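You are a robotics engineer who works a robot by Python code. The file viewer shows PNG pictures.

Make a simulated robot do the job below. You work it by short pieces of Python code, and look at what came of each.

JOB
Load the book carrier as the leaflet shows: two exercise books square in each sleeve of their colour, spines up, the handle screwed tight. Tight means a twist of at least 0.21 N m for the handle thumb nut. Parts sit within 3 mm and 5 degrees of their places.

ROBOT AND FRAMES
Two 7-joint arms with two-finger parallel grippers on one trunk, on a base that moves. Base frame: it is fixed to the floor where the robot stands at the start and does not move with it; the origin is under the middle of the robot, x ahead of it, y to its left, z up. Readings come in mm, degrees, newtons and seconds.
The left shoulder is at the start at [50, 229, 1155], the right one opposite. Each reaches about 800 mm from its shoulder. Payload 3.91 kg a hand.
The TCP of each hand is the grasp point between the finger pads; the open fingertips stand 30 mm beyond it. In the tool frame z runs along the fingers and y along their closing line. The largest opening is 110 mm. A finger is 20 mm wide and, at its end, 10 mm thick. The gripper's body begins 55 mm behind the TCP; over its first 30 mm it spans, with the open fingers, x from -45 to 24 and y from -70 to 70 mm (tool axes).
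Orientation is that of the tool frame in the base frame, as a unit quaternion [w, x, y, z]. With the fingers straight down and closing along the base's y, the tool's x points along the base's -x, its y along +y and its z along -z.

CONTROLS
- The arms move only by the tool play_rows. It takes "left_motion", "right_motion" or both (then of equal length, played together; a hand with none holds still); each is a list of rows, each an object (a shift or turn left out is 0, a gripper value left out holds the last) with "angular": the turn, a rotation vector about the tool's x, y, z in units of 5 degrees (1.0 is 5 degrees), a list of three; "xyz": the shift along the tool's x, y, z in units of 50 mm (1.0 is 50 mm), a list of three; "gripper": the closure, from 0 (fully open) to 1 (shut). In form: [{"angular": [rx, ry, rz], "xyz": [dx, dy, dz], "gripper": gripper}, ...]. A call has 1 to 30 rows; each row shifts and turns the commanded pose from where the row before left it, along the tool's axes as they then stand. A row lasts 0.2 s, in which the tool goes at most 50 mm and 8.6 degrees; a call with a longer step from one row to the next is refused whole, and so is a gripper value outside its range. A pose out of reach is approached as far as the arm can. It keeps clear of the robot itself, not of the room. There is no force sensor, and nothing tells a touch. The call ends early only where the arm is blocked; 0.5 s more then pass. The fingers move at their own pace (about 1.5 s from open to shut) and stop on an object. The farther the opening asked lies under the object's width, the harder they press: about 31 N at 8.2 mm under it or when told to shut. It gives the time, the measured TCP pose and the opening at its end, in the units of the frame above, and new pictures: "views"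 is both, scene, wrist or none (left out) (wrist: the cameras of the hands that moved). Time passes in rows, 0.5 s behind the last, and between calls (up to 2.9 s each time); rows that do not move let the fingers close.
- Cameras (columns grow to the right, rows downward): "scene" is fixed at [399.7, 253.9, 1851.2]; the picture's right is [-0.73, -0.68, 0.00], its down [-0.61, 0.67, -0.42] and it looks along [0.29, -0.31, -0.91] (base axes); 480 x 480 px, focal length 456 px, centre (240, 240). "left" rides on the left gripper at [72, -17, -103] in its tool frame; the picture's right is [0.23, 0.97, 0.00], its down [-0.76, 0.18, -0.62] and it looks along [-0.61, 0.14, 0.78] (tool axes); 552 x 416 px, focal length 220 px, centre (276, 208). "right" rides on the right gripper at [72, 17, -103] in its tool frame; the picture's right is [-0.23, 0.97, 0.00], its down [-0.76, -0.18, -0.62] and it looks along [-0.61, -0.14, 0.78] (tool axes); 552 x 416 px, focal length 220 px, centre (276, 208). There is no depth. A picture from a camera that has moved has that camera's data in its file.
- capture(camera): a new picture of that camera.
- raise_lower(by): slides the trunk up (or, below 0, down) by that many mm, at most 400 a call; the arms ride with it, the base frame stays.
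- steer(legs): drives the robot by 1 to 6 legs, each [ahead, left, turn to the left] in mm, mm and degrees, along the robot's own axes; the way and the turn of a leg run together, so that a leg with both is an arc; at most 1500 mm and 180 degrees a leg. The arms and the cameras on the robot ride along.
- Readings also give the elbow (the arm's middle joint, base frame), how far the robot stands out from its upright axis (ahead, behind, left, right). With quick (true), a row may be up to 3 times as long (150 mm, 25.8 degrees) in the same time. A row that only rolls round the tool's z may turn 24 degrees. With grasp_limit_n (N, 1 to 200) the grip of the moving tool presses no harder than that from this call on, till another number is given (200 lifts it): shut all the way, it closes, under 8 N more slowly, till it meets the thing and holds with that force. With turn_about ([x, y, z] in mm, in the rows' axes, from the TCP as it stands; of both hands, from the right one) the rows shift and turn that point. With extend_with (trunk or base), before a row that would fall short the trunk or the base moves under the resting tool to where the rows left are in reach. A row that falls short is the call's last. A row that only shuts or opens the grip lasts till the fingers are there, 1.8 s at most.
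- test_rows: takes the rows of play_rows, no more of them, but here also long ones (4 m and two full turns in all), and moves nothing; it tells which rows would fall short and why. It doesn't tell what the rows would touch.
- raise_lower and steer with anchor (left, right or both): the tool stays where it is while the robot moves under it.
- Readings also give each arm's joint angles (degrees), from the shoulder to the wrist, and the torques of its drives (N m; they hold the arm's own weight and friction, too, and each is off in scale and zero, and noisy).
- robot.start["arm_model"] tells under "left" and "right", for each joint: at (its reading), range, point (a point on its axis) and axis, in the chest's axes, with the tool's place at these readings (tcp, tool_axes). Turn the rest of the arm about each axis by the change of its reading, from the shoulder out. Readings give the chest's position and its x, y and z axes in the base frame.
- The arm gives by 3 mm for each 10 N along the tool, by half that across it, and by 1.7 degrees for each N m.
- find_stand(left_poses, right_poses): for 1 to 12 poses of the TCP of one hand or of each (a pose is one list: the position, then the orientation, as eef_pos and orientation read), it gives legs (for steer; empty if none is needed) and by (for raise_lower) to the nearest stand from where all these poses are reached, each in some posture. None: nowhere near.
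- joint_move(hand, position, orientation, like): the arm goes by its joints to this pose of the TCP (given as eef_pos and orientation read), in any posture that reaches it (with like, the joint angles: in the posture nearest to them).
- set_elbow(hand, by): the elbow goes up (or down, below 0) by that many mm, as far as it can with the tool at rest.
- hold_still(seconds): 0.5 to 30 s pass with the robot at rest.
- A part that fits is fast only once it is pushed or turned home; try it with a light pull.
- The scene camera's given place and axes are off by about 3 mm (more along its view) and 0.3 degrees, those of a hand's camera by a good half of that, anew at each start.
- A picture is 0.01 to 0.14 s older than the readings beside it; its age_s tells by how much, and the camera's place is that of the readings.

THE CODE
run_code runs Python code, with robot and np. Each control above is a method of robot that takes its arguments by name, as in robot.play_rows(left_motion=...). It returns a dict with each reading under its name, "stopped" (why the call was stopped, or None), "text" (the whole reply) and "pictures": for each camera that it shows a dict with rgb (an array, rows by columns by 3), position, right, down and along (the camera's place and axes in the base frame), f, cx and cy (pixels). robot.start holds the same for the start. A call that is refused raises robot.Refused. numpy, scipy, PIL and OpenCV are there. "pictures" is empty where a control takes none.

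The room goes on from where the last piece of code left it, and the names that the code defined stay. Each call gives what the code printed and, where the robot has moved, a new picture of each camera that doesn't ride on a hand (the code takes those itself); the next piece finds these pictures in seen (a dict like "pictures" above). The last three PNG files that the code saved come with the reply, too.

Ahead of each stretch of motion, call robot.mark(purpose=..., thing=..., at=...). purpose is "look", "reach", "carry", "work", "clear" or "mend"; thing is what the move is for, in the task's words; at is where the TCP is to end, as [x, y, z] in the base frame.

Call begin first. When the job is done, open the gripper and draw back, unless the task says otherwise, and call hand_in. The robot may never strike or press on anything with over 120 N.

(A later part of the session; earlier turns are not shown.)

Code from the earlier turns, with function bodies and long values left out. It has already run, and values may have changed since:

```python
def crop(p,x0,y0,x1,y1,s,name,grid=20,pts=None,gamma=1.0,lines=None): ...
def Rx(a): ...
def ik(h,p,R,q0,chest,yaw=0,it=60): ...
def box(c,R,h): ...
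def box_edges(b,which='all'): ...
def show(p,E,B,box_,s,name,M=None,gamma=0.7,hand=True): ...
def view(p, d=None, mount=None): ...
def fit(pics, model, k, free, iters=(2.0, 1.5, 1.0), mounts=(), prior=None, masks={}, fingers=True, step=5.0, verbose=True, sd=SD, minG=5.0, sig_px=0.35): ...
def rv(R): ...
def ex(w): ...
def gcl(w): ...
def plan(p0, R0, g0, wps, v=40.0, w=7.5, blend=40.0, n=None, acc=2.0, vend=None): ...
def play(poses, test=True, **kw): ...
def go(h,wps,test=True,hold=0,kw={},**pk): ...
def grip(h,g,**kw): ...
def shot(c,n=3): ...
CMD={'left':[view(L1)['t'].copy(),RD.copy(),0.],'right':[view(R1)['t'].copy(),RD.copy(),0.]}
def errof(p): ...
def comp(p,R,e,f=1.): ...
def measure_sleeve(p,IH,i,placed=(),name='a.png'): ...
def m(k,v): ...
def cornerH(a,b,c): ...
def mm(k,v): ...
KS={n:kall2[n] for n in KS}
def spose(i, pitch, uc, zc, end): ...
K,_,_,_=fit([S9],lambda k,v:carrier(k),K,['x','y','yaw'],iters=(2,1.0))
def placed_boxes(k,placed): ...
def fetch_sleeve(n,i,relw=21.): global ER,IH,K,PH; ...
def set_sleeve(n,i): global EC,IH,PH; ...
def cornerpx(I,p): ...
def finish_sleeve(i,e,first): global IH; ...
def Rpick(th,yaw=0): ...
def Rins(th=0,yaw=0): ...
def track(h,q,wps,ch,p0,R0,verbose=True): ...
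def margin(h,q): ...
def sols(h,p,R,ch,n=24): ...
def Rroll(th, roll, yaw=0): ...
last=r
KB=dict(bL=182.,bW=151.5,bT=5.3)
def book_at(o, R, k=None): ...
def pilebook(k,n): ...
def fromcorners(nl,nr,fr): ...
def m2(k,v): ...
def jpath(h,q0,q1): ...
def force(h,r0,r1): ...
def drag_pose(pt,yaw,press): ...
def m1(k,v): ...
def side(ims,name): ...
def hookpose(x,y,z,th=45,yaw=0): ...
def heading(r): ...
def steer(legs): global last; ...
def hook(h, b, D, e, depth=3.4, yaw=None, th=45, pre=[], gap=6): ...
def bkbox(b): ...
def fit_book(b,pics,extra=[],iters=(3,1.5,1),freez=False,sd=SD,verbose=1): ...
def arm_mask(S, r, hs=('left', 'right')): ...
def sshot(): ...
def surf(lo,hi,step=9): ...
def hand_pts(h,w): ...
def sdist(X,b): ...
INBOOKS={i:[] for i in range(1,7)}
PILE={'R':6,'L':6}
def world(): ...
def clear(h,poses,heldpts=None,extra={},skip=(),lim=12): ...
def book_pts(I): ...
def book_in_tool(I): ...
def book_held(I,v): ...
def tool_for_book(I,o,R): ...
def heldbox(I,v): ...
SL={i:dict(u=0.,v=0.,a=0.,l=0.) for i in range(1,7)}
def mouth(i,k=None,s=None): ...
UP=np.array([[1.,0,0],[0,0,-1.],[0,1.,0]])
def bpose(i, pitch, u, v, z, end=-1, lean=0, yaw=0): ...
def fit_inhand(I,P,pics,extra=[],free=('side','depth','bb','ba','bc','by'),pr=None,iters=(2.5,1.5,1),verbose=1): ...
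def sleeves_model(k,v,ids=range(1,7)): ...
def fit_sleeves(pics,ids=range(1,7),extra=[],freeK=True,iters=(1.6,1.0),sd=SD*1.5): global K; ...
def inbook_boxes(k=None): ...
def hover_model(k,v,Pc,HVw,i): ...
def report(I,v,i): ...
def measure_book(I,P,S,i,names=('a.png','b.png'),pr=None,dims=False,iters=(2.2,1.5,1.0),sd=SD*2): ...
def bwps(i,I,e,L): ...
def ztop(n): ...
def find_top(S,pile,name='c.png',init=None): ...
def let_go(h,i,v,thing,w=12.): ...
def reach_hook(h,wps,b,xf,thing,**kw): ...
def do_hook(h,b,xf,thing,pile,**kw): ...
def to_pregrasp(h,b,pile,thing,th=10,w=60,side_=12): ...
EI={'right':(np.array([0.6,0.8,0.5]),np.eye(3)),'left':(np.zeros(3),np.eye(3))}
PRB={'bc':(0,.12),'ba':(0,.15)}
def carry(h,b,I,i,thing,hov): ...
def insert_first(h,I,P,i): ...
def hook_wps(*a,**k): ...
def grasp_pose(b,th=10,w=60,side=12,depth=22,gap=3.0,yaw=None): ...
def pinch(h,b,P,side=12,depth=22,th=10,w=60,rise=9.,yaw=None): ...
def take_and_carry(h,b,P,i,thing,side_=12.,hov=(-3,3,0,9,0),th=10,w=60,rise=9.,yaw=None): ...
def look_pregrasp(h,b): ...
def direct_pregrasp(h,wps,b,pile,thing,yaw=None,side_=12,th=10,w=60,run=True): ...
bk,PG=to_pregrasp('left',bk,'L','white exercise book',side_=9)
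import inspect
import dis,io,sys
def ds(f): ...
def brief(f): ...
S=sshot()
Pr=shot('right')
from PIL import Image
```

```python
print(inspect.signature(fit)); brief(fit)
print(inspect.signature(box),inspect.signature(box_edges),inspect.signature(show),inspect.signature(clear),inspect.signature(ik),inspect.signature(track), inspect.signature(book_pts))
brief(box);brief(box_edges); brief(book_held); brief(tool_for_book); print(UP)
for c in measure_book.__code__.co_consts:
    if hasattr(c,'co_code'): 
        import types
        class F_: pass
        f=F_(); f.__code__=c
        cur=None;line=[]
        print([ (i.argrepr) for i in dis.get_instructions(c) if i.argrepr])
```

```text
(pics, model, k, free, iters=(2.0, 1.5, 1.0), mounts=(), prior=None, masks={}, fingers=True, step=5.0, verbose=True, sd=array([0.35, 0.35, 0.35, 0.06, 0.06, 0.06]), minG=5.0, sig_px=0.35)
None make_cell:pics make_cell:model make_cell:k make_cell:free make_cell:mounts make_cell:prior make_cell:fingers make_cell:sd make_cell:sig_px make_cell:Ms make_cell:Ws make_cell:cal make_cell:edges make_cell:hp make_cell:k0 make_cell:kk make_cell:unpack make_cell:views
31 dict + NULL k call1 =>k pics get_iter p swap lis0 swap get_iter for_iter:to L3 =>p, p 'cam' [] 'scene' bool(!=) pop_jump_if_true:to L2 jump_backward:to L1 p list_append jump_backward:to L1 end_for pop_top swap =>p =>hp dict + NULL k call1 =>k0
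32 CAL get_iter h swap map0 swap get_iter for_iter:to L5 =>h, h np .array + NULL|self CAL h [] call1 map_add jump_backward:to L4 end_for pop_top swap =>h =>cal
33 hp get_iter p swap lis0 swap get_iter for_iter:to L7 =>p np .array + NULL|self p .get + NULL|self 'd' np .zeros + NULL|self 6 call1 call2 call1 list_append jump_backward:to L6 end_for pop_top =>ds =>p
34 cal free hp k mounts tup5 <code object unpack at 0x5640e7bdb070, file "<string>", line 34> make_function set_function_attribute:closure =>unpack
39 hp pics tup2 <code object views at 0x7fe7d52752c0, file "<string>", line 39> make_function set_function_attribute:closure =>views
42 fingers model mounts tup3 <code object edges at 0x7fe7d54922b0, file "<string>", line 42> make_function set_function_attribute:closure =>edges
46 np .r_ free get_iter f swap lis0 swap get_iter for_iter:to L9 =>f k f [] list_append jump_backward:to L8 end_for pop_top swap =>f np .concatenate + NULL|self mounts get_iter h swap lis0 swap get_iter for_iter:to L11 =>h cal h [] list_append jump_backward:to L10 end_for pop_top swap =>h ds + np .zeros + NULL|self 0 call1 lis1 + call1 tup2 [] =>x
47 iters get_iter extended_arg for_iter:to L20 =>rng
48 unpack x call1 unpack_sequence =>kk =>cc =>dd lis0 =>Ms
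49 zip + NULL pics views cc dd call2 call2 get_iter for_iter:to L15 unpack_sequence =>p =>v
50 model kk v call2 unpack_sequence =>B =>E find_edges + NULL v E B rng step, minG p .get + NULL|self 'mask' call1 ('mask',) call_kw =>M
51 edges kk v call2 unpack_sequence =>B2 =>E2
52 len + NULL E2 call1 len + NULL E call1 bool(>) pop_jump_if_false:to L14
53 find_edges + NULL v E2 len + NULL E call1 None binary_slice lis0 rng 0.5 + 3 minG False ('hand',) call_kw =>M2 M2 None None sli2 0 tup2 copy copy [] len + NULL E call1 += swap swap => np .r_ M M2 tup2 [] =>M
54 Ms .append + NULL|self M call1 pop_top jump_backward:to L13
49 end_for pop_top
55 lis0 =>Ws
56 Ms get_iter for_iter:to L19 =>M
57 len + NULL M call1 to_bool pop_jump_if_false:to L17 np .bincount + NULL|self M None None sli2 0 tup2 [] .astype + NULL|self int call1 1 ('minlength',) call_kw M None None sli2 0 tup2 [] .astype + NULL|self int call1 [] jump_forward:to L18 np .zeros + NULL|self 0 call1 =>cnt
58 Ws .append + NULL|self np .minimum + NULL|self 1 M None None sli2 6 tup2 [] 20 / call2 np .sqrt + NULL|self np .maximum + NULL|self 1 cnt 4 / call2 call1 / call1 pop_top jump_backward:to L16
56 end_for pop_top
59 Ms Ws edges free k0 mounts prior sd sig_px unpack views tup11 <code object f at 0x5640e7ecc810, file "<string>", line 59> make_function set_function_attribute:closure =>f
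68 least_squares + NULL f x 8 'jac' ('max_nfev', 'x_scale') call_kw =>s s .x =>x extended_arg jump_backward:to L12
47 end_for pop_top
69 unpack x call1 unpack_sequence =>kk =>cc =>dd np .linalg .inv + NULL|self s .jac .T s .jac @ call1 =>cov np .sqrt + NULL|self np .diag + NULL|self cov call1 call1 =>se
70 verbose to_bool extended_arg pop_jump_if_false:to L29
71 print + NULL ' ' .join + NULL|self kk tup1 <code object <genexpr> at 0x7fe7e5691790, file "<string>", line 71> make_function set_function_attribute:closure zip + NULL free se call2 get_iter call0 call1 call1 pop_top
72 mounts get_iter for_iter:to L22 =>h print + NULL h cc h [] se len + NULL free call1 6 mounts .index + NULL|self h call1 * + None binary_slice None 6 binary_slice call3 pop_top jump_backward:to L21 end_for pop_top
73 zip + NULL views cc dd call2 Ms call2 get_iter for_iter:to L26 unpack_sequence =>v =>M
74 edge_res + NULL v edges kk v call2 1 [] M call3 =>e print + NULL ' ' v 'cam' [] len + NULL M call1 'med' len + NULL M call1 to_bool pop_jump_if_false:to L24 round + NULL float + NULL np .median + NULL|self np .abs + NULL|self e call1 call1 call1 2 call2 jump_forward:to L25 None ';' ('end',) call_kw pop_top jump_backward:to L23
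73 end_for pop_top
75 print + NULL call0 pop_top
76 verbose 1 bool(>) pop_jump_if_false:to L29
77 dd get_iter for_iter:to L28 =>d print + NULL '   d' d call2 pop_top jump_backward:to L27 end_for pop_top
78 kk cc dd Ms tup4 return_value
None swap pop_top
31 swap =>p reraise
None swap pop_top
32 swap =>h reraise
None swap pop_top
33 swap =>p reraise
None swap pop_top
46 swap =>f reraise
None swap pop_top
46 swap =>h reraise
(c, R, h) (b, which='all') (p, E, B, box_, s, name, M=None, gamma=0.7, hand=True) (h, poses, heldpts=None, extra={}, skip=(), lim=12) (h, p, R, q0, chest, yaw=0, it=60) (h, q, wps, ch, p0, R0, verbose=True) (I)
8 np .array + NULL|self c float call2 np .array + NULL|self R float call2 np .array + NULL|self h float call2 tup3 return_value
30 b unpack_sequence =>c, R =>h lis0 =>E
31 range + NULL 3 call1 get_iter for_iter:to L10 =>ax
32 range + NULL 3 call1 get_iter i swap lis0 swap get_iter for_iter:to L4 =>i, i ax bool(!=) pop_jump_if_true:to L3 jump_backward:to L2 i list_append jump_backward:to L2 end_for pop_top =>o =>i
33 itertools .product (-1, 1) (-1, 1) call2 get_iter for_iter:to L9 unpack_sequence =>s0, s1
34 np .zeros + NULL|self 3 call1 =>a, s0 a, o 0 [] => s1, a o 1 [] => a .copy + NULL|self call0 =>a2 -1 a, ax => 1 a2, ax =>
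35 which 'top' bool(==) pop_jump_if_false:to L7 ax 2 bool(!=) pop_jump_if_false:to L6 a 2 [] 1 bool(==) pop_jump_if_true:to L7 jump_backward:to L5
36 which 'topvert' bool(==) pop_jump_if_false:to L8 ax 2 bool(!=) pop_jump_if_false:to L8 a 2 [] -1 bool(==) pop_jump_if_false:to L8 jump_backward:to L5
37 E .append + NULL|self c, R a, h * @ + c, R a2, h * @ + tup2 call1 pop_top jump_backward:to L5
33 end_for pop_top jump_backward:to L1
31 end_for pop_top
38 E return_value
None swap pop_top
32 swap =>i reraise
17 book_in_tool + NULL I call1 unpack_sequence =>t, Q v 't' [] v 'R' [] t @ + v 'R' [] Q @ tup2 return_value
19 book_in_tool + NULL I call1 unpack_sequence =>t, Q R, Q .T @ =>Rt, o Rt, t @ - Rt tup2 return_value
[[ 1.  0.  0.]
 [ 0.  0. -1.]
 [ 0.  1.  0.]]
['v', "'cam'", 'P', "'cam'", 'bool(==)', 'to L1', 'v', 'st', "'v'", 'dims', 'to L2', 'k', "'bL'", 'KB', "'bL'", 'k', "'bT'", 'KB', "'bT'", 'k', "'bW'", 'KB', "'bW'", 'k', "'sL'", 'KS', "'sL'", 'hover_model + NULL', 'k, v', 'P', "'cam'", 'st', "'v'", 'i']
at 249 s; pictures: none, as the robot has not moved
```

```python
def spine_box(i,u,v,z,lean=0,T=None,hh=24):
    o,R=mouth(i); T=T or KB['bT']
    Q=R@Rx(lean)
    return box(o+R@np.array([u,v,z])-Q@np.array([0,0,hh]),Q,(KB['bL']/2,T/2,hh))
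def spines_model(k,v_):
    B=[];E=[]
    for i in range(1,7):
        b=spine_box(i,k['bu%d'%i],k['bv%d'%i],k['bz%d'%i]); B.append(b); E+=box_edges(b,'topvert')
    W=world()
    for n in W:
        if n.startswith('sl') or n.startswith('post'): B.append(W[n])
    return B,E
kk={}
for i in range(1,7): kk['bu%d'%i]=0.;kk['bv%d'%i]=INBOOKS[i][0];kk['bz%d'%i]=49.5
pr={n:(kk[n],1.5) for n in kk}
k2,_,_,Ms=fit([S,Pr],spines_model,kk,list(kk),iters=(1.5,1.0),prior=pr,step=4)
B,E=spines_model(k2,None)
side([show(view(S),E,B,(190,220,340,370),6,None),show(view(Pr),E,B,(120,60,330,220),5.6,None)],'a.png')
```

```text
bu1=1.39(0.31) bv1=-3.82(0.25) bz1=49.20(0.47) bu2=0.60(0.32) bv2=-3.15(0.26) bz2=49.46(0.45) bu3=-0.63(0.30) bv3=-2.47(0.27) bz3=49.33(0.44) bu4=-0.84(0.29) bv4=-2.58(0.26) bz4=49.37(0.42) bu5=-0.40(0.29) bv5=-4.20(0.31) bz5=49.58(0.41) bu6=0.82(0.33) bv6=-3.62(0.26) bz6=48.99(0.41)
  scene 258 med 0.12;  right 357 med 0.35;
at 249 s; pictures: none, as the robot has not moved
```

```python
FIRST={i:k2['bv%d'%i] for i in range(1,7)}
def carry_wps(h,c,a,I,i,hov):
    ph,Rh=comp(*tool_for_book(I,*bpose(i,*hov[:4],lean=hov[4])),EI[h])
    wp=[(c+[0,0,90],Rroll(2,5,a),None,45),((500,275,1095),Rroll(0,40,a),None,60),((ph[0]+20,150,1158),Rroll(-2,80,-2),None,50),((ph[0]+8,min(ph[1]+10,70),1150),Rh,None,40),((ph[0]+3,ph[1],1100),Rh,None,25)]
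    return wp+[(ph,Rh,None)]
pg,Rg=grasp_pose(bk,10,60,9)
I0=dict(side=9,depth=22.,by=0.,ba=0.,bb=0.,bc=0.)
r=robot.capture(camera='scene'); print([k for k in r.keys()])
ch=np.array(last['chest']) if 'chest' in last else None
print([k for k in last.keys()])
```

```text
['stopped', 'text', 'taken', 'pictures']
['stopped', 'text', 'time', 'left_eef_pos', 'left_orientation', 'left_grip_width', 'left_joint angles', 'left_joint torques', 'left_elbow', 'right_eef_pos', 'right_orientation', 'right_grip_width', 'right_joint angles', 'right_joint torques', 'right_elbow', "left joints allow a turn about the tool's z of", 'trunk travel left (down, up)', 'robot x, y, heading', 'stands out', 'chest position', 'chest axes', 'pictures']
at 249 s; pictures: none, as the robot has not moved
```

```python
ch=np.array(last['chest position']); hd=heading(last); print(ch,hd)
for i in (5,1,6):
    c=pg+[0,0,9]
    wps=carry_wps('left',c,bk[3],I0,i,(-3,3,11,22,0))
    ps=plan(c,Rg,1.0,wps,v=36,w=7,vend=4)
    print(i,len(ps),clear('left',ps,book_pts(I0),lim=20))
    fin=tool_for_book(I0,*bpose(i,0,0,3,-79))
    track('left',np.array(last['left_joint angles']),[(c,Rg)]+[(w_[0],w_[1]) for w_ in wps]+[fin],ch,CMD['left'][0],CMD['left'][1])
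```

```text
[  26.5  -10.3 1158.5] 0.3609586355002137
close: {('fing', 'pileL'): (18.0, 0), ('held', 'pileL'): (1.6, 0), ('held', 'bk4'): (10.8, 21), ('held', 'bk5'): (0.9, 22)} rows 24
5 24 {('fing', 'pileL'): (18.0, 0), ('held', 'pileL'): (1.6, 0), ('held', 'bk4'): (10.8, 21), ('held', 'bk5'): (0.9, 22)}
   [447. 319. 875.] [ 23  79 -76 122 -57 -53  36] err 0.0 elbow [ 112.  519. 1088.]
   [447. 319. 965.] [ 23  87 -69 132 -56 -56  30] err 0.0 elbow [  96.  528. 1131.]
   [ 500  275 1095] [ 39  81 -53 139 -17 -52 -36] err 0.0 elbow [ 126.  523. 1117.]
   [ 488.  150. 1158.] [ 61  49 -62 143  -8 -86 -98] err 0.0 elbow [ 270.  442. 1062.]
   [ 476.  -35. 1150.] [  56    5  -69  123  -32 -100 -122] err 0.0 elbow [339. 227. 993.]
   [ 471.  -45. 1100.] [  44    4  -70  121  -43  -93 -122] err 0.0 elbow [298. 221. 941.]
   [ 468.  -45. 1063.] [  37    5  -71  119  -49  -88 -120] err 0.0 elbow [271. 228. 916.]
   [473. -53. 963.] [  24    6  -70  108  -59  -76 -110] err 0.0 elbow [210. 232. 878.]
close: {('fing', 'pileL'): (18.0, 0), ('held', 'pileL'): (1.6, 0), ('held', 'bk1'): (2.0, 18), ('held', 'postL'): (18.4, 18)} rows 21
1 21 {('fing', 'pileL'): (18.0, 0), ('held', 'pileL'): (1.6, 0), ('held', 'bk1'): (2.0, 18), ('held', 'postL'): (18.4, 18)}
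   [447. 319. 875.] [ 23  79 -76 122 -57 -53  36] err 0.0 elbow [ 112.  519. 1088.]
   [447. 319. 965.] [ 23  87 -69 132 -56 -56  30] err 0.0 elbow [  96.  528. 1131.]
   [ 500  275 1095] [ 39  81 -53 139 -17 -52 -36] err 0.0 elbow [ 126.  523. 1117.]
   [ 492.  150. 1158.] [ 61  49 -62 143  -8 -85 -98] err 0.0 elbow [ 270.  442. 1063.]
   [ 480.   70. 1150.] [  63   30  -70  138  -19  -98 -111] err 0.0 elbow [ 328.  355. 1038.]
   [ 475.   80. 1100.] [  50   32  -70  138  -30  -92 -112] err 0.0 elbow [290. 368. 989.]
   [ 472.   80. 1063.] [  42   33  -70  136  -38  -87 -110] err 0.0 elbow [262. 370. 961.]
   [476.  72. 963.] [  24   30  -66  124  -51  -74 -104] err 0.0 elbow [196. 359. 908.]
close: {('fing', 'pileL'): (18.1, 0), ('held', 'pileL'): (1.8, 0), ('held', 'bk5'): (10.8, 21), ('held', 'bk6'): (1.3, 23)} rows 24
6 24 {('fing', 'pileL'): (18.1, 0), ('held', 'pileL'): (1.8, 0), ('held', 'bk5'): (10.8, 21), ('held', 'bk6'): (1.3, 23)}
   [447. 319. 875.] [ 23  79 -76 122 -57 -53  36] err 0.0 elbow [ 112.  519. 1088.]
   [447. 319. 965.] [ 23  87 -69 132 -56 -56  30] err 0.0 elbow [  96.  528. 1131.]
   [ 500  275 1095] [ 39  81 -53 139 -17 -52 -36] err 0.0 elbow [ 126.  523. 1117.]
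   [ 487.  150. 1158.] [ 61  49 -62 143  -8 -86 -98] err 0.0 elbow [ 269.  442. 1062.]
   [ 475.  -66. 1150.] [  55   -1  -69  118  -36  -99 -124] err 0.0 elbow [333. 193. 986.]
   [ 470.  -76. 1100.] [  44   -2  -71  115  -45  -93 -122] err 0.0 elbow [297. 190. 941.]
   [ 467.  -76. 1063.] [  38    0  -72  114  -51  -89 -120] err 0.0 elbow [271. 198. 918.]
   [471. -84. 963.] [  25    1  -71  103  -60  -78 -110] err 0.0 elbow [215. 203. 881.]
at 249 s; pictures: none, as the robot has not moved
```

```python
brief(hover_model); brief(fit_inhand); brief(book_in_tool); brief(look_pregrasp); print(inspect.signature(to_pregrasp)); brief(hook_wps); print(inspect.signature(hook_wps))
```

```text
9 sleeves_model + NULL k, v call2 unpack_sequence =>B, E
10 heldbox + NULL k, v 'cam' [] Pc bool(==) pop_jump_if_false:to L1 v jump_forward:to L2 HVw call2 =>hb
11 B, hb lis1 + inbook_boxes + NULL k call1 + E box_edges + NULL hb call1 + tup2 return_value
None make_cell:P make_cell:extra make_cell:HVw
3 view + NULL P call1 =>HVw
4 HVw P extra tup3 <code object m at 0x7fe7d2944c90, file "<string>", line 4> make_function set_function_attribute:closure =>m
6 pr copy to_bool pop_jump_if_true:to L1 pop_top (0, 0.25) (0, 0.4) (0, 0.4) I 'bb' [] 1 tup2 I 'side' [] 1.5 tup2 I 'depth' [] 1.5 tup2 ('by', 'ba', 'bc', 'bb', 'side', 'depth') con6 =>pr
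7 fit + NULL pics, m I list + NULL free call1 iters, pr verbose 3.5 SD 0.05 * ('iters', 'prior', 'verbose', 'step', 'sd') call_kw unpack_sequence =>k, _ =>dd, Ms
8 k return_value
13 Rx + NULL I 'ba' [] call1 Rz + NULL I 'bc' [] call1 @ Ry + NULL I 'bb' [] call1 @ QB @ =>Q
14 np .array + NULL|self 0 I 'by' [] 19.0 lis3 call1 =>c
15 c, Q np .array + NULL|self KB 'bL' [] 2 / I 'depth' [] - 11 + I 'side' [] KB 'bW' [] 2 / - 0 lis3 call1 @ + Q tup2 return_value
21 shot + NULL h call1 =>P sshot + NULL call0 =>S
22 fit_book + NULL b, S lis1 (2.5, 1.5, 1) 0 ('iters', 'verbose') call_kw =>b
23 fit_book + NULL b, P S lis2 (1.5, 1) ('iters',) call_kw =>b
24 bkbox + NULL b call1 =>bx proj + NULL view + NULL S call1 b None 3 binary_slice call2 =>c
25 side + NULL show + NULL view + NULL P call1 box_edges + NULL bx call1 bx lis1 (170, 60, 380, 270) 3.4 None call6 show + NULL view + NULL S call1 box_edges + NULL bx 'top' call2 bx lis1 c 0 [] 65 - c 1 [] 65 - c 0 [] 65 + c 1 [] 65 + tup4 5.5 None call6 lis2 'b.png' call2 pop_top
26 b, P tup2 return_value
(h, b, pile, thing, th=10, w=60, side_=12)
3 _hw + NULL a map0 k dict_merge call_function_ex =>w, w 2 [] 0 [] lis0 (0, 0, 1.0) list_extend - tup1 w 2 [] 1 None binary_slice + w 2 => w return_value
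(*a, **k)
at 249 s; pictures: none, as the robot has not moved
```

```python
def carry(h,b,I,i,thing,hov):
    wps=carry_wps(h,CMD[h][0].copy(),b[3],I,i,hov)
    ps=plan(*CMD[h],wps,v=36,w=7,vend=3)
    cl=clear(h,ps,book_pts(I),lim=15)
    bad={k:v for k,v in cl.items() if v[0]<(0.2 if (k[1]=='bk%d'%i or k[1]=='pileL') else 5)}
    if bad: print(bad); raise RuntimeError('path')
    robot.mark(purpose='carry',thing=thing,at=tool_for_book(I,*bpose(i,0,0,3,-79))[0].tolist())
    play({h:ps})
    P=shot(h); S=sshot()
    I,cs=measure_book(I,P,S,i,pr=PRB); e=errof(P); print(' e',e[0],np.degrees(rv(e[1])))
    return I,P
IB,PH=take_and_carry('left',bk,PG,5,'white exercise book',side_=9,hov=(-3,3,12,22,0))
```

```text
left t=252.1 pos [447.  316.4 875. ] err [-0.34 -1.14 -0.63] rot [-0.05  0.5  -0.09] w 4.6 q [26, 79, -78, 122, -56, -53, 35] elb [112, 517, 1087] ch 1158.5
side=10.47(0.23) depth=23.66(0.28) bb=-0.17(0.15) ba=-0.14(0.11) bc=-0.17(0.29) by=-0.14(0.17)
  left 42 med 0.12;  scene 96 med 0.16;
close: {('held', 'pileL'): (7.1, 0), ('held', 'bk4'): (10.2, 20), ('held', 'bk5'): (1.9, 21)} rows 23
left t=257.1 pos [ 469.4  -43.5 1060.1] err [-0.65  0.65 -1.48] rot [-0.07  0.09  0.1 ] w 4.6 q [69, 9, -95, 119, -26, -108, -94] elb [362, 250, 1045] ch 1157.3
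side=10.21(0.30) depth=23.76(0.41) by=-0.02(0.17) ba=-0.05(0.08) bb=0.07(0.22) bc=-0.06(0.11) u5=0.85(0.32) v5=-0.59(0.33) a5=-0.14(0.14)
  left 73 med 0.14;  scene 399 med 0.18;
   d [-0.04 -0.67  0.28 -0.05 -0.03 -0.04]
  near corner [ 2.77 11.9  21.31] far corner [ 2.49 12.16 31.4 ] rot [-0.13 -3.17  0.08]
 e [-0.37  0.56 -0.39] [-0.07  0.07  0.08]
at 257 s; pictures: scene, a.png
```

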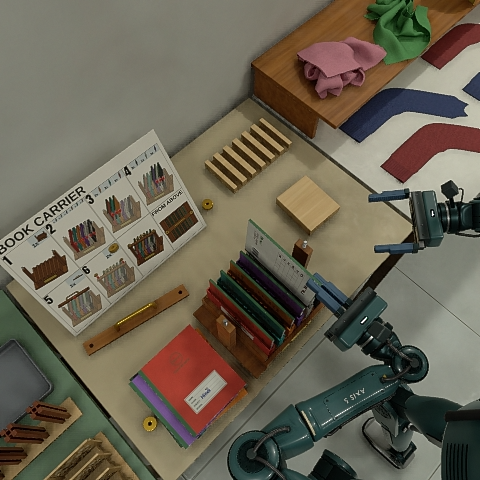

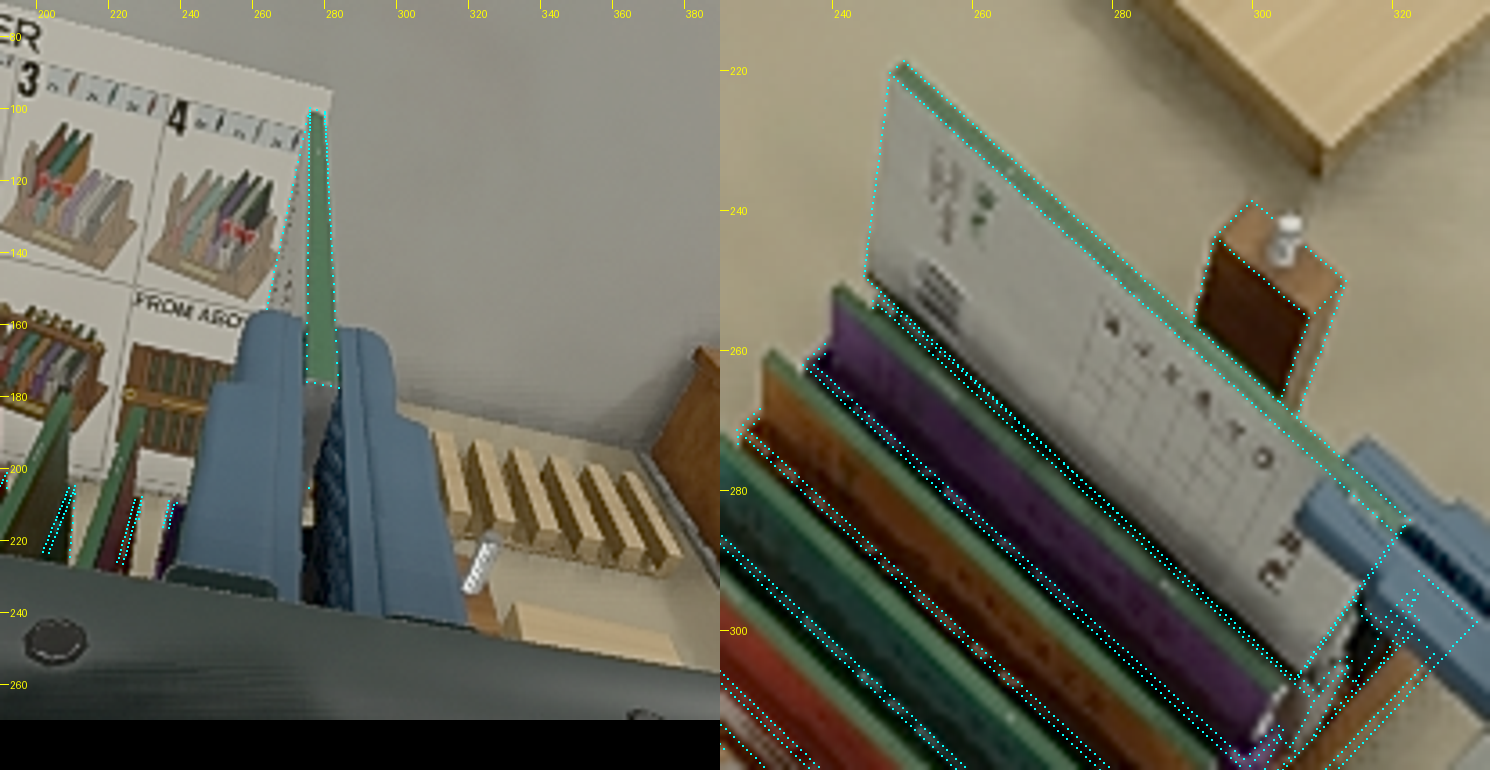

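```python
def enter_second(h,I,P,i,v0=1.7):
    e=errof(P); e=(e[0]*0.6+EI[h][0]*0.4,ex(rv(e[1])*0.5)); r0=last
    go(h,bwps(i,I,e,[(-3,3,v0+0.3,9,0,4),(-3,3,v0,-4,0,1),(-3,-0.6,v0,-6.3,0,1),(-1.5,-0.4,v0+0.3,-17,0,0)]),v=5,w=1.0)
    P2=shot(h); S=sshot(); F=force(h,r0,last); print(' F',F)
    I2,cs=measure_book(I,P2,S,i,pr=PRB,names=('b.png',)); e2=errof(P2); print(' e',e2[0],np.degrees(rv(e2[1])))
    if abs(I2['bb']-I['bb'])>0.7 or e2[0][2]-e[0][2]>2.3 or cs[1][2]>-5: raise RuntimeError('blocked')
    em=(e[0]*0.4+e2[0]*0.6,ex(rv(e[1])*0.4+rv(e2[1])*0.6)); EI[h]=(em[0],np.eye(3))
    return em
EI['left']=(np.array([-0.3,0.4,-0.3]),np.eye(3))
em=enter_second('left',IB,PH,5)
Pr=shot('right'); crop(Pr,130,20,330,220,5,'c.png')
```

```text
left t=260.0 pos [ 470.8  -52.2 1023.1] err [ 0.14  2.1  -0.48] rot [ 0.22 -0.16  0.06] w 4.6 q [62, 8, -96, 114, -31, -105, -93] elb [350, 244, 1016] ch 1160.4
 F [ 1.16  0.25 -0.54]
side=10.08(0.30) depth=23.55(0.40) by=-0.04(0.17) ba=-0.06(0.08) bb=0.10(0.23) bc=-0.03(0.12) u5=0.84(0.29) v5=-0.57(0.30) a5=-0.16(0.14)
  left 135 med 0.26;  scene 407 med 0.18;
   d [-0.56 -0.37  0.43 -0.11 -0.03 -0.04]
  near corner [  0.82   3.06 -16.81] far corner [  0.73   3.01 -11.31] rot [ 0.27 -1.72 -0.01]
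 e [ 0.11  0.92 -0.06] [ 0.2  -0.16  0.02]
at 260 s; pictures: scene, b.png, c.png
```

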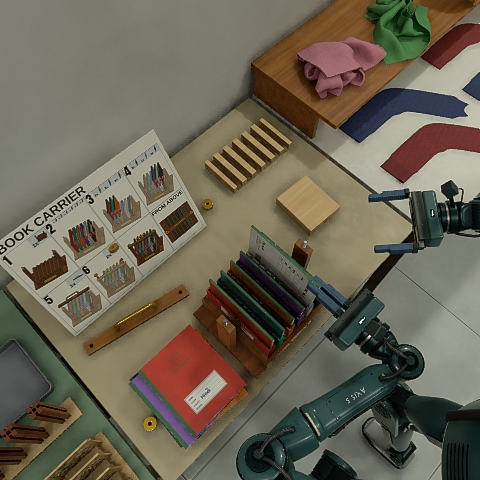

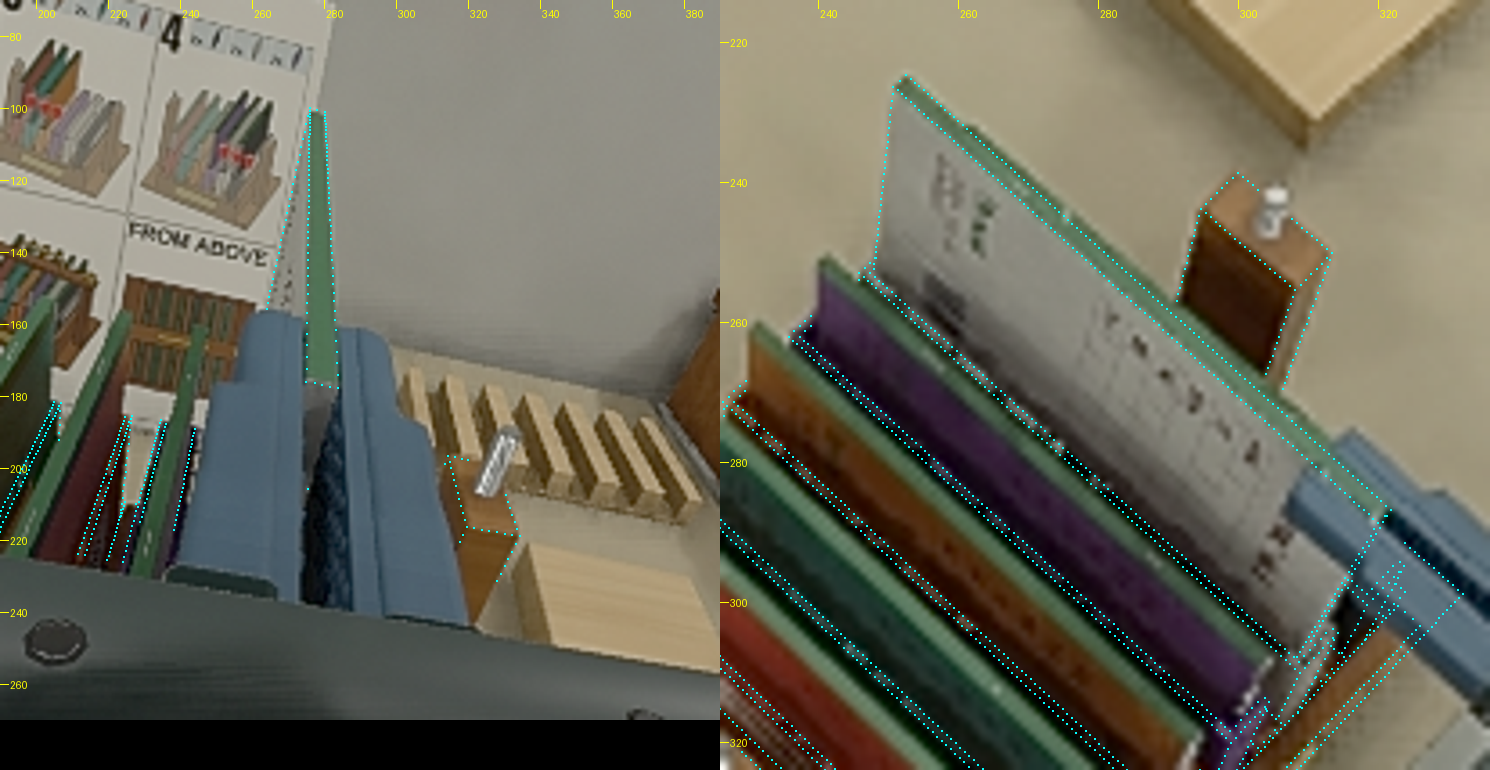

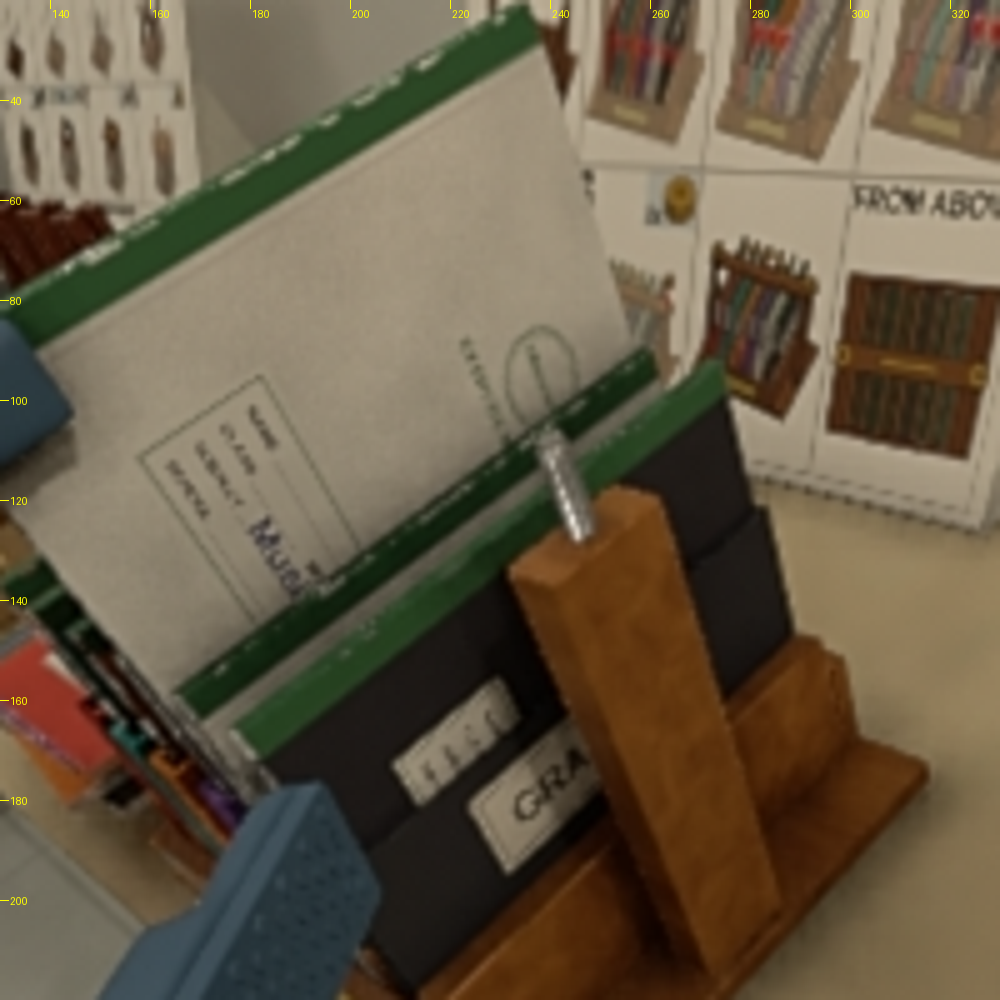

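```python
def zstop(I,i,gap=2.2):
    p,R=tool_for_book(I,*bpose(i,0,0,3,0)); o,Rm=mouth(i)
    tip=Rm.T@(p+R@np.array([-10,0,30.])-o)
    return 49.6+gap-tip[2]
def lower_second(h,I,i,em,thing):
    zs=zstop(I,i); r0=last
    go(h,bwps(i,I,em,[(0,0,2.5,-40,0,10),(0,0,2.7,zs,0,0)]),v=14,w=1.0,vend=3)
    P=shot(h); S=sshot(); print(' zs',zs,'F',force(h,r0,last))
    I3,cs=measure_book(I,P,S,i,pr=PRB,names=None)
    if cs[0][2]>zs+3 or cs[1][2]>zs+4: raise RuntimeError('not down')
    c=CMD[h][0].copy()
    robot.mark(purpose='clear',thing=thing,at=(c+[-20,0,25]).tolist())
    grip(h,gcl(14))
    return c
def check_slots(h,name='a.png'):
    S=sshot(); Pr=shot('right'); P=shot(h)
    side([crop(S,190,220,340,370,5,None),crop(Pr,120,60,330,220,4.7,None),crop(P,180,90,380,260,4.4,None)],name)
    return S,Pr,P
c=lower_second('left',IB,5,em,'white exercise book')
S,Pr,P=check_slots('left')
```

```text
left t=262.1 pos [473.4 -53.6 961.2] err [-1.1   0.28  0.35] rot [-0.23  0.02 -0.01] w 4.6 q [57, 9, -100, 108, -35, -101, -87] elb [333, 248, 991] ch 1160.4
 zs -79.77217462640843 F [ 3.42 -1.49  0.26]
side=10.13(0.30) depth=23.61(0.46) by=-0.04(0.17) ba=-0.01(0.08) bb=-0.14(0.32) bc=-0.02(0.12) u5=0.90(0.38) v5=-0.42(0.31) a5=-0.18(0.14)
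  left 223 med 0.25;  scene 393 med 0.23;
   d [ 0.52  0.21 -0.36 -0.03  0.05  0.02]
  near corner [ -0.96   1.88 -79.24] far corner [ -0.96   2.04 -80.23] rot [-0.22  0.31  0.05]
left t=262.6 pos [473.4 -53.7 961.4] err [-1.1   0.18  0.55] rot [-0.15  0.01  0.07] w 13.6 q [57, 9, -100, 108, -35, -101, -87] elb [335, 248, 987] ch 1160.4
Traceback (most recent call last):
  File "code88", line 20, in <module>
    S,Pr,P=check_slots('left')
           ~~~~~~~~~~~^^^^^^^^
  File "code88", line 17, in check_slots
    side([crop(S,190,220,340,370,5,None),crop(Pr,120,60,330,220,4.7,None),crop(P,180,90,380,260,4.4,None)],name)
          ~~~~^^^^^^^^^^^^^^^^^^^^^^^^^^
  File "code3", line 26, in crop
    I.save(name)
    ~~~~~~^^^^^^
ValueError: unknown file extension:
at 263 s; pictures: scene
```

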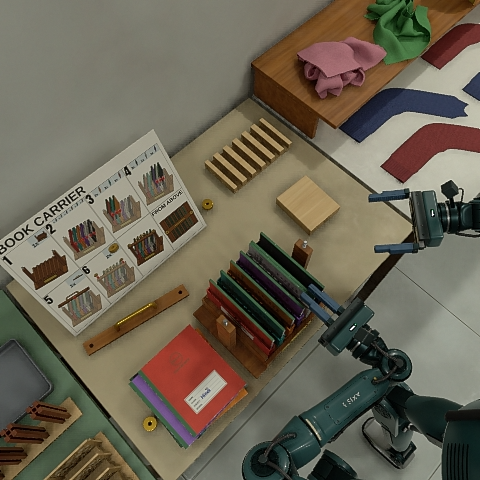

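```python
def cr(p,x0,y0,x1,y1,s,gamma=0.7):
    im=(255*(p['rgb'][y0:y1,x0:x1]/255.)**gamma).astype(np.uint8)
    return Image.fromarray(im).resize((int((x1-x0)*s),int((y1-y0)*s)),Image.BICUBIC)
def check_slots(h,name='a.png'):
    S=sshot(); Pr=shot('right'); P=shot(h)
    side([cr(S,190,220,340,370,4.4),cr(Pr,120,60,300,220,4.1),cr(P,200,90,360,260,3.9)],name)
    return S,Pr,P
S,Pr,P=check_slots('left')
bk=find_top(S,'L'); print(bk)
```

```text
x=570.45(0.29) y=222.64(0.36) a=-2.28(0.31)
  scene 58 med 0.14;
[np.float64(570.4467402176115), np.float64(222.63593551454002), 838.2, np.float64(-2.2754294084735966)]
at 263 s; pictures: c.png
```

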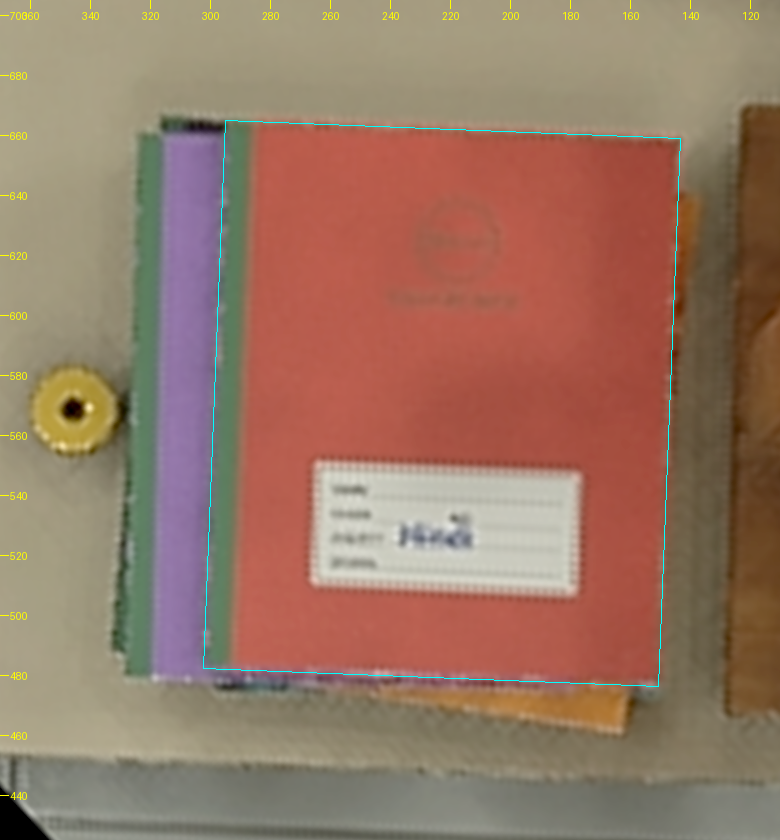

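View /tmp/a.png

```text
The path /tmp/a.png does not exist. Please provide a valid path.
```

```python
brief(side)
S,Pr,P=check_slots('left','b.png')
```

```text
10 sum + NULL <code object <genexpr> at 0x7fe7d280c130, file "code43", line 10> make_function ims get_iter call0 call1 =>W Image .new + NULL|self 'RGB' W max + NULL <code object <genexpr> at 0x7fe7d280c230, file "code43", line 10> make_function ims get_iter call0 call1 tup2 call2 =>I 0 =>x
11 ims get_iter for_iter:to L2 =>i, I .paste + NULL|self i, x 0 tup2 call2 pop_top x, i .width += =>x jump_backward:to L1 end_for pop_top
12 I .save + NULL|self name call1 pop_top return_const:None
at 263 s; pictures: none, as the robot has not moved
```

```python
import os
print(os.getcwd(), [(f,os.path.getmtime(f),os.path.getsize(f)) for f in os.listdir('.') if f.endswith('.png')][-12:])
side([cr(S,190,220,340,370,4.4),cr(Pr,120,60,300,220,4.1),cr(P,200,90,360,260,3.9)],'chk1.png')
```

```text
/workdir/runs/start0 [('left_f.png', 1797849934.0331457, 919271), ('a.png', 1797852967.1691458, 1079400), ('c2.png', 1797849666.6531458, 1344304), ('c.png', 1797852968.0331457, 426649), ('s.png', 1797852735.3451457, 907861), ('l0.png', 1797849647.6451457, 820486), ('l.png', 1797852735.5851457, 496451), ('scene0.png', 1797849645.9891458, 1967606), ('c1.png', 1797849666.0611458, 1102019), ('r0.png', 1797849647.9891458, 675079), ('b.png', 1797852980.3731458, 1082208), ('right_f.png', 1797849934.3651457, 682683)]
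at 263 s; pictures: none, as the robot has not moved
```

```python
def check_slots(h,name='a.png'):
    S=sshot(); Pr=shot('right'); P=shot(h)
    side([cr(S,190,220,340,370,4.0),cr(Pr,120,60,300,220,3.7),cr(P,200,90,360,260,3.5)],name)
    return S,Pr,P
S,Pr,P=check_slots('left')
```

```text
at 263 s; pictures: a.png
```

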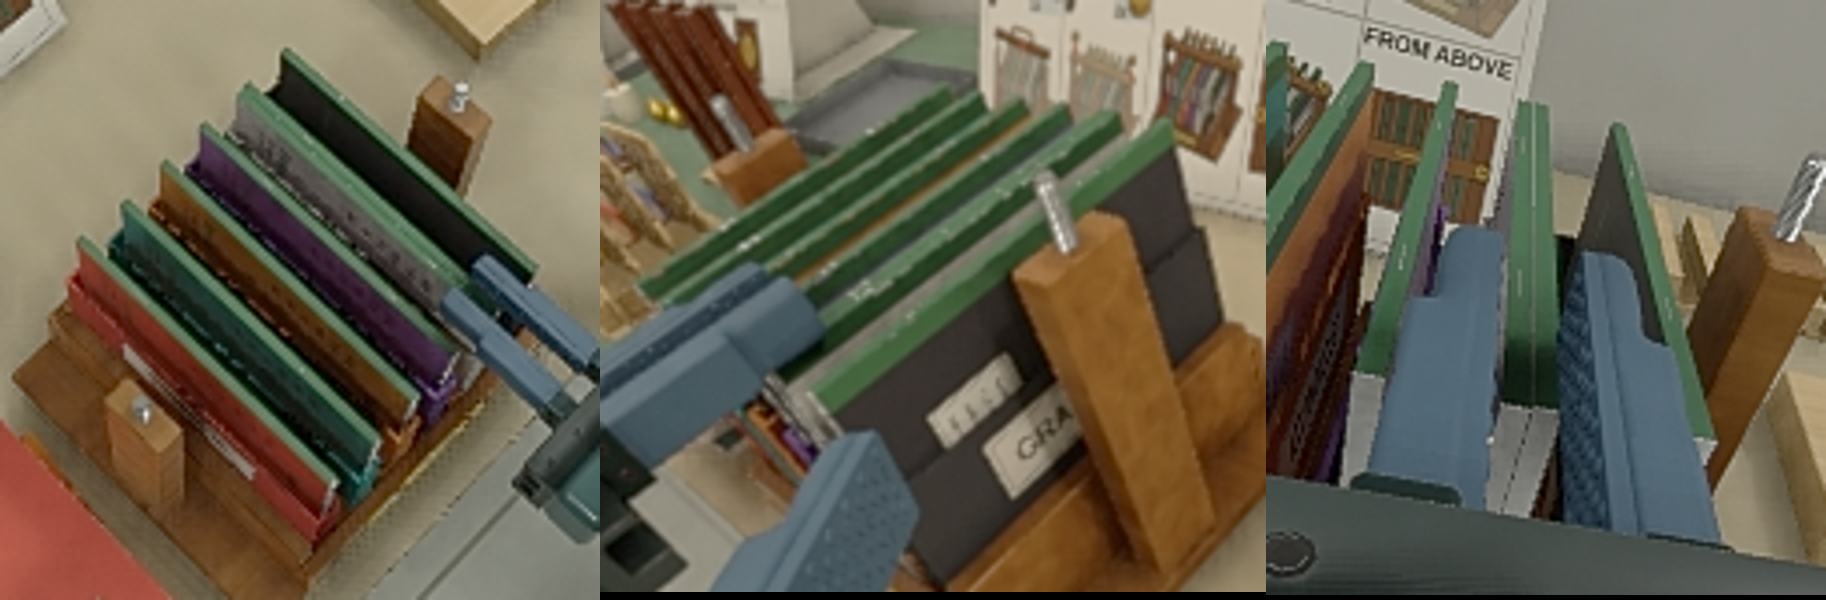

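```python
INBOOKS[5].append(2.0)
def up_out(h): 
    c=CMD[h][0].copy(); return [(c+[-14,0,30],None,None,20)]
th_='red exercise book'
reach_hook('left',up_out('left'),bk,627,th_)
bk=do_hook('left',bk,627,th_,'L'); print(bk)
```

```text
close: {('fing', 'bk4'): (8.6, 0), ('fing', 'bk5'): (7.1, 0), ('fing', 'bk6'): (9.4, 0)} rows 16
left t=266.2 pos [655.1 221.3 877.5] err [-0.28  1.6   0.75] rot [-0.04 -0.03 -0.  ] w 50.0 q [62, 42, -76, 87, 35, -53, -125] elb [292, 413, 1052] ch 1159.3
 e [-0.06  2.05  1.45] [-0.02 -0.05 -0.01]
left t=268.1 pos [617.  220.1 863.8] err [0.98 0.48 2.83] rot [-0.05 -0.31 -0.01] w 50.0 q [58, 47, -76, 96, 29, -54, -119] elb [268, 432, 1042] ch 1159.3
 tip edge [630.86 220.5  835.63] depth 2.567434688456615 e [0.56 1.38 2.88]
x=537.23(0.31) y=223.31(0.29) a=-1.72(0.18)
  left 36 med 0.28;  scene 22 med 0.26;
[np.float64(537.2342434262483), np.float64(223.31483822863188), np.float64(838.2), np.float64(-1.7246106918658966)]
at 268 s; pictures: scene, a.png
```

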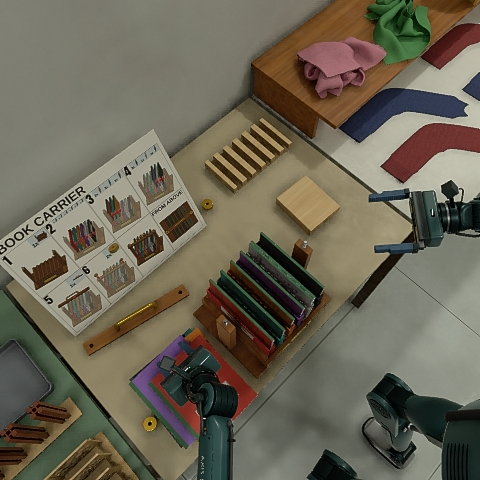

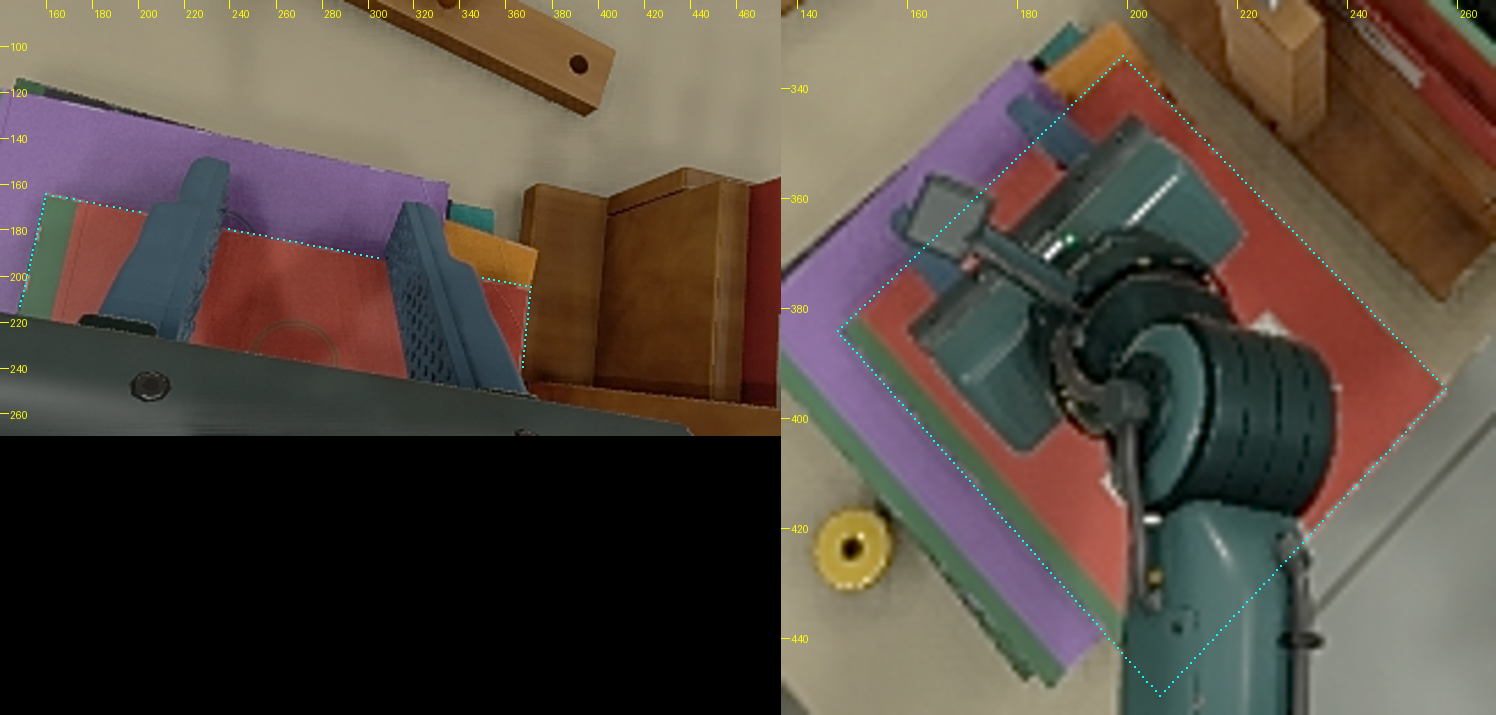

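```python
bk,PG=to_pregrasp('left',bk,'L',th_,side_=9); print(bk,PILE)
```

```text
close: {('fing', 'pileL'): (4.3, 0), ('fing', 'top'): (1.4, 0)} rows 17
left t=271.9 pos [408.7 293.5 860.9] err [-0.7  -0.59  0.1 ] rot [ 0.01  0.04 -0.17] w 59.5 q [7, 75, -66, 126, -61, -59, 30] elb [92, 512, 1064] ch 1159.6
x=535.76(0.35) y=222.98(0.32) a=-2.14(0.27)
  left 51 med 0.16;  scene 57 med 0.19;
[np.float64(535.7602939755399), np.float64(222.9835492881048), np.float64(838.2), np.float64(-2.1362877733035783)] {'R': 0, 'L': 4}
at 272 s; pictures: scene, b.png
```

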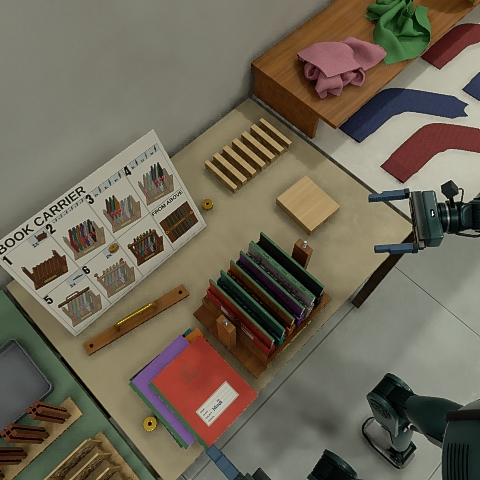

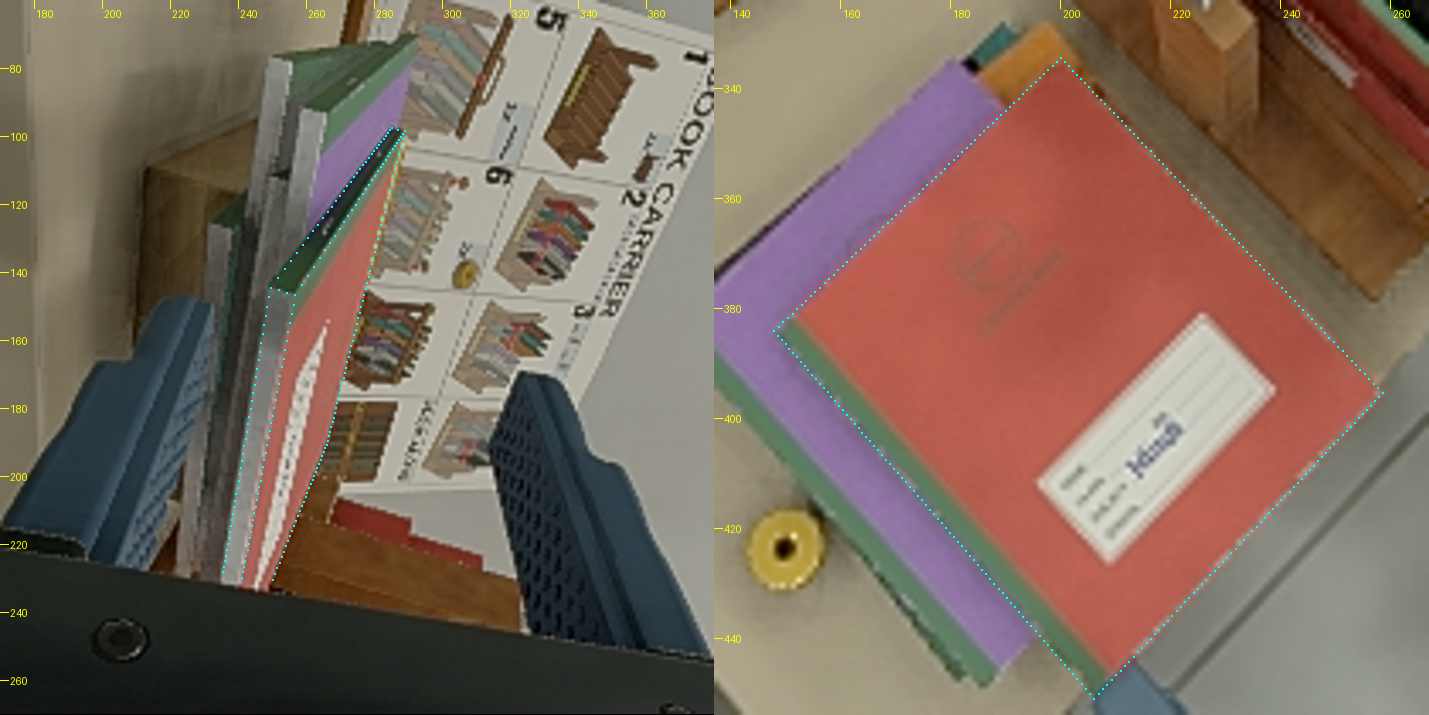

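```python
IB,PH=take_and_carry('left',bk,PG,1,th_,side_=9,hov=(-3,3,11,20,0))
```

```text
left t=275.4 pos [445.2 294.4 870.2] err [0.27 0.54 0.57] rot [ 0.24  0.18 -0.09] w 4.9 q [11, 73, -63, 123, -54, -54, 26] elb [104, 510, 1056] ch 1159.5
side=6.33(0.42) depth=21.61(0.41) bb=-0.38(0.23) ba=0.00(0.11) bc=0.09(0.32) by=0.22(0.19)
  left 41 med 0.14;  scene 97 med 0.35;
close: {('held', 'pileL'): (6.5, 0), ('held', 'bk1'): (1.6, 19)} rows 20
left t=279.7 pos [ 471.1   80.1 1065. ] err [0.02 0.96 1.29] rot [ 0.05 -0.11 -0.22] w 4.9 q [56, 35, -83, 136, -33, -93, -100] elb [293, 384, 1014] ch 1158.9
side=6.91(0.31) depth=22.13(0.46) by=0.17(0.17) ba=-0.09(0.08) bb=-0.77(0.30) bc=0.05(0.11) u1=0.47(0.42) v1=0.73(0.31) a1=0.02(0.14)
  left 44 med 0.15;  scene 362 med 0.22;
   d [ 0.06 -0.51  0.26  0.1  -0.06  0.02]
  near corner [ 2.21 11.78 22.18] far corner [ 2.   10.86 30.89] rot [ 0.25 -2.73 -0.28]
 e [0.28 1.03 1.39] [ 0.19 -0.13 -0.16]
at 280 s; pictures: scene, a.png
```

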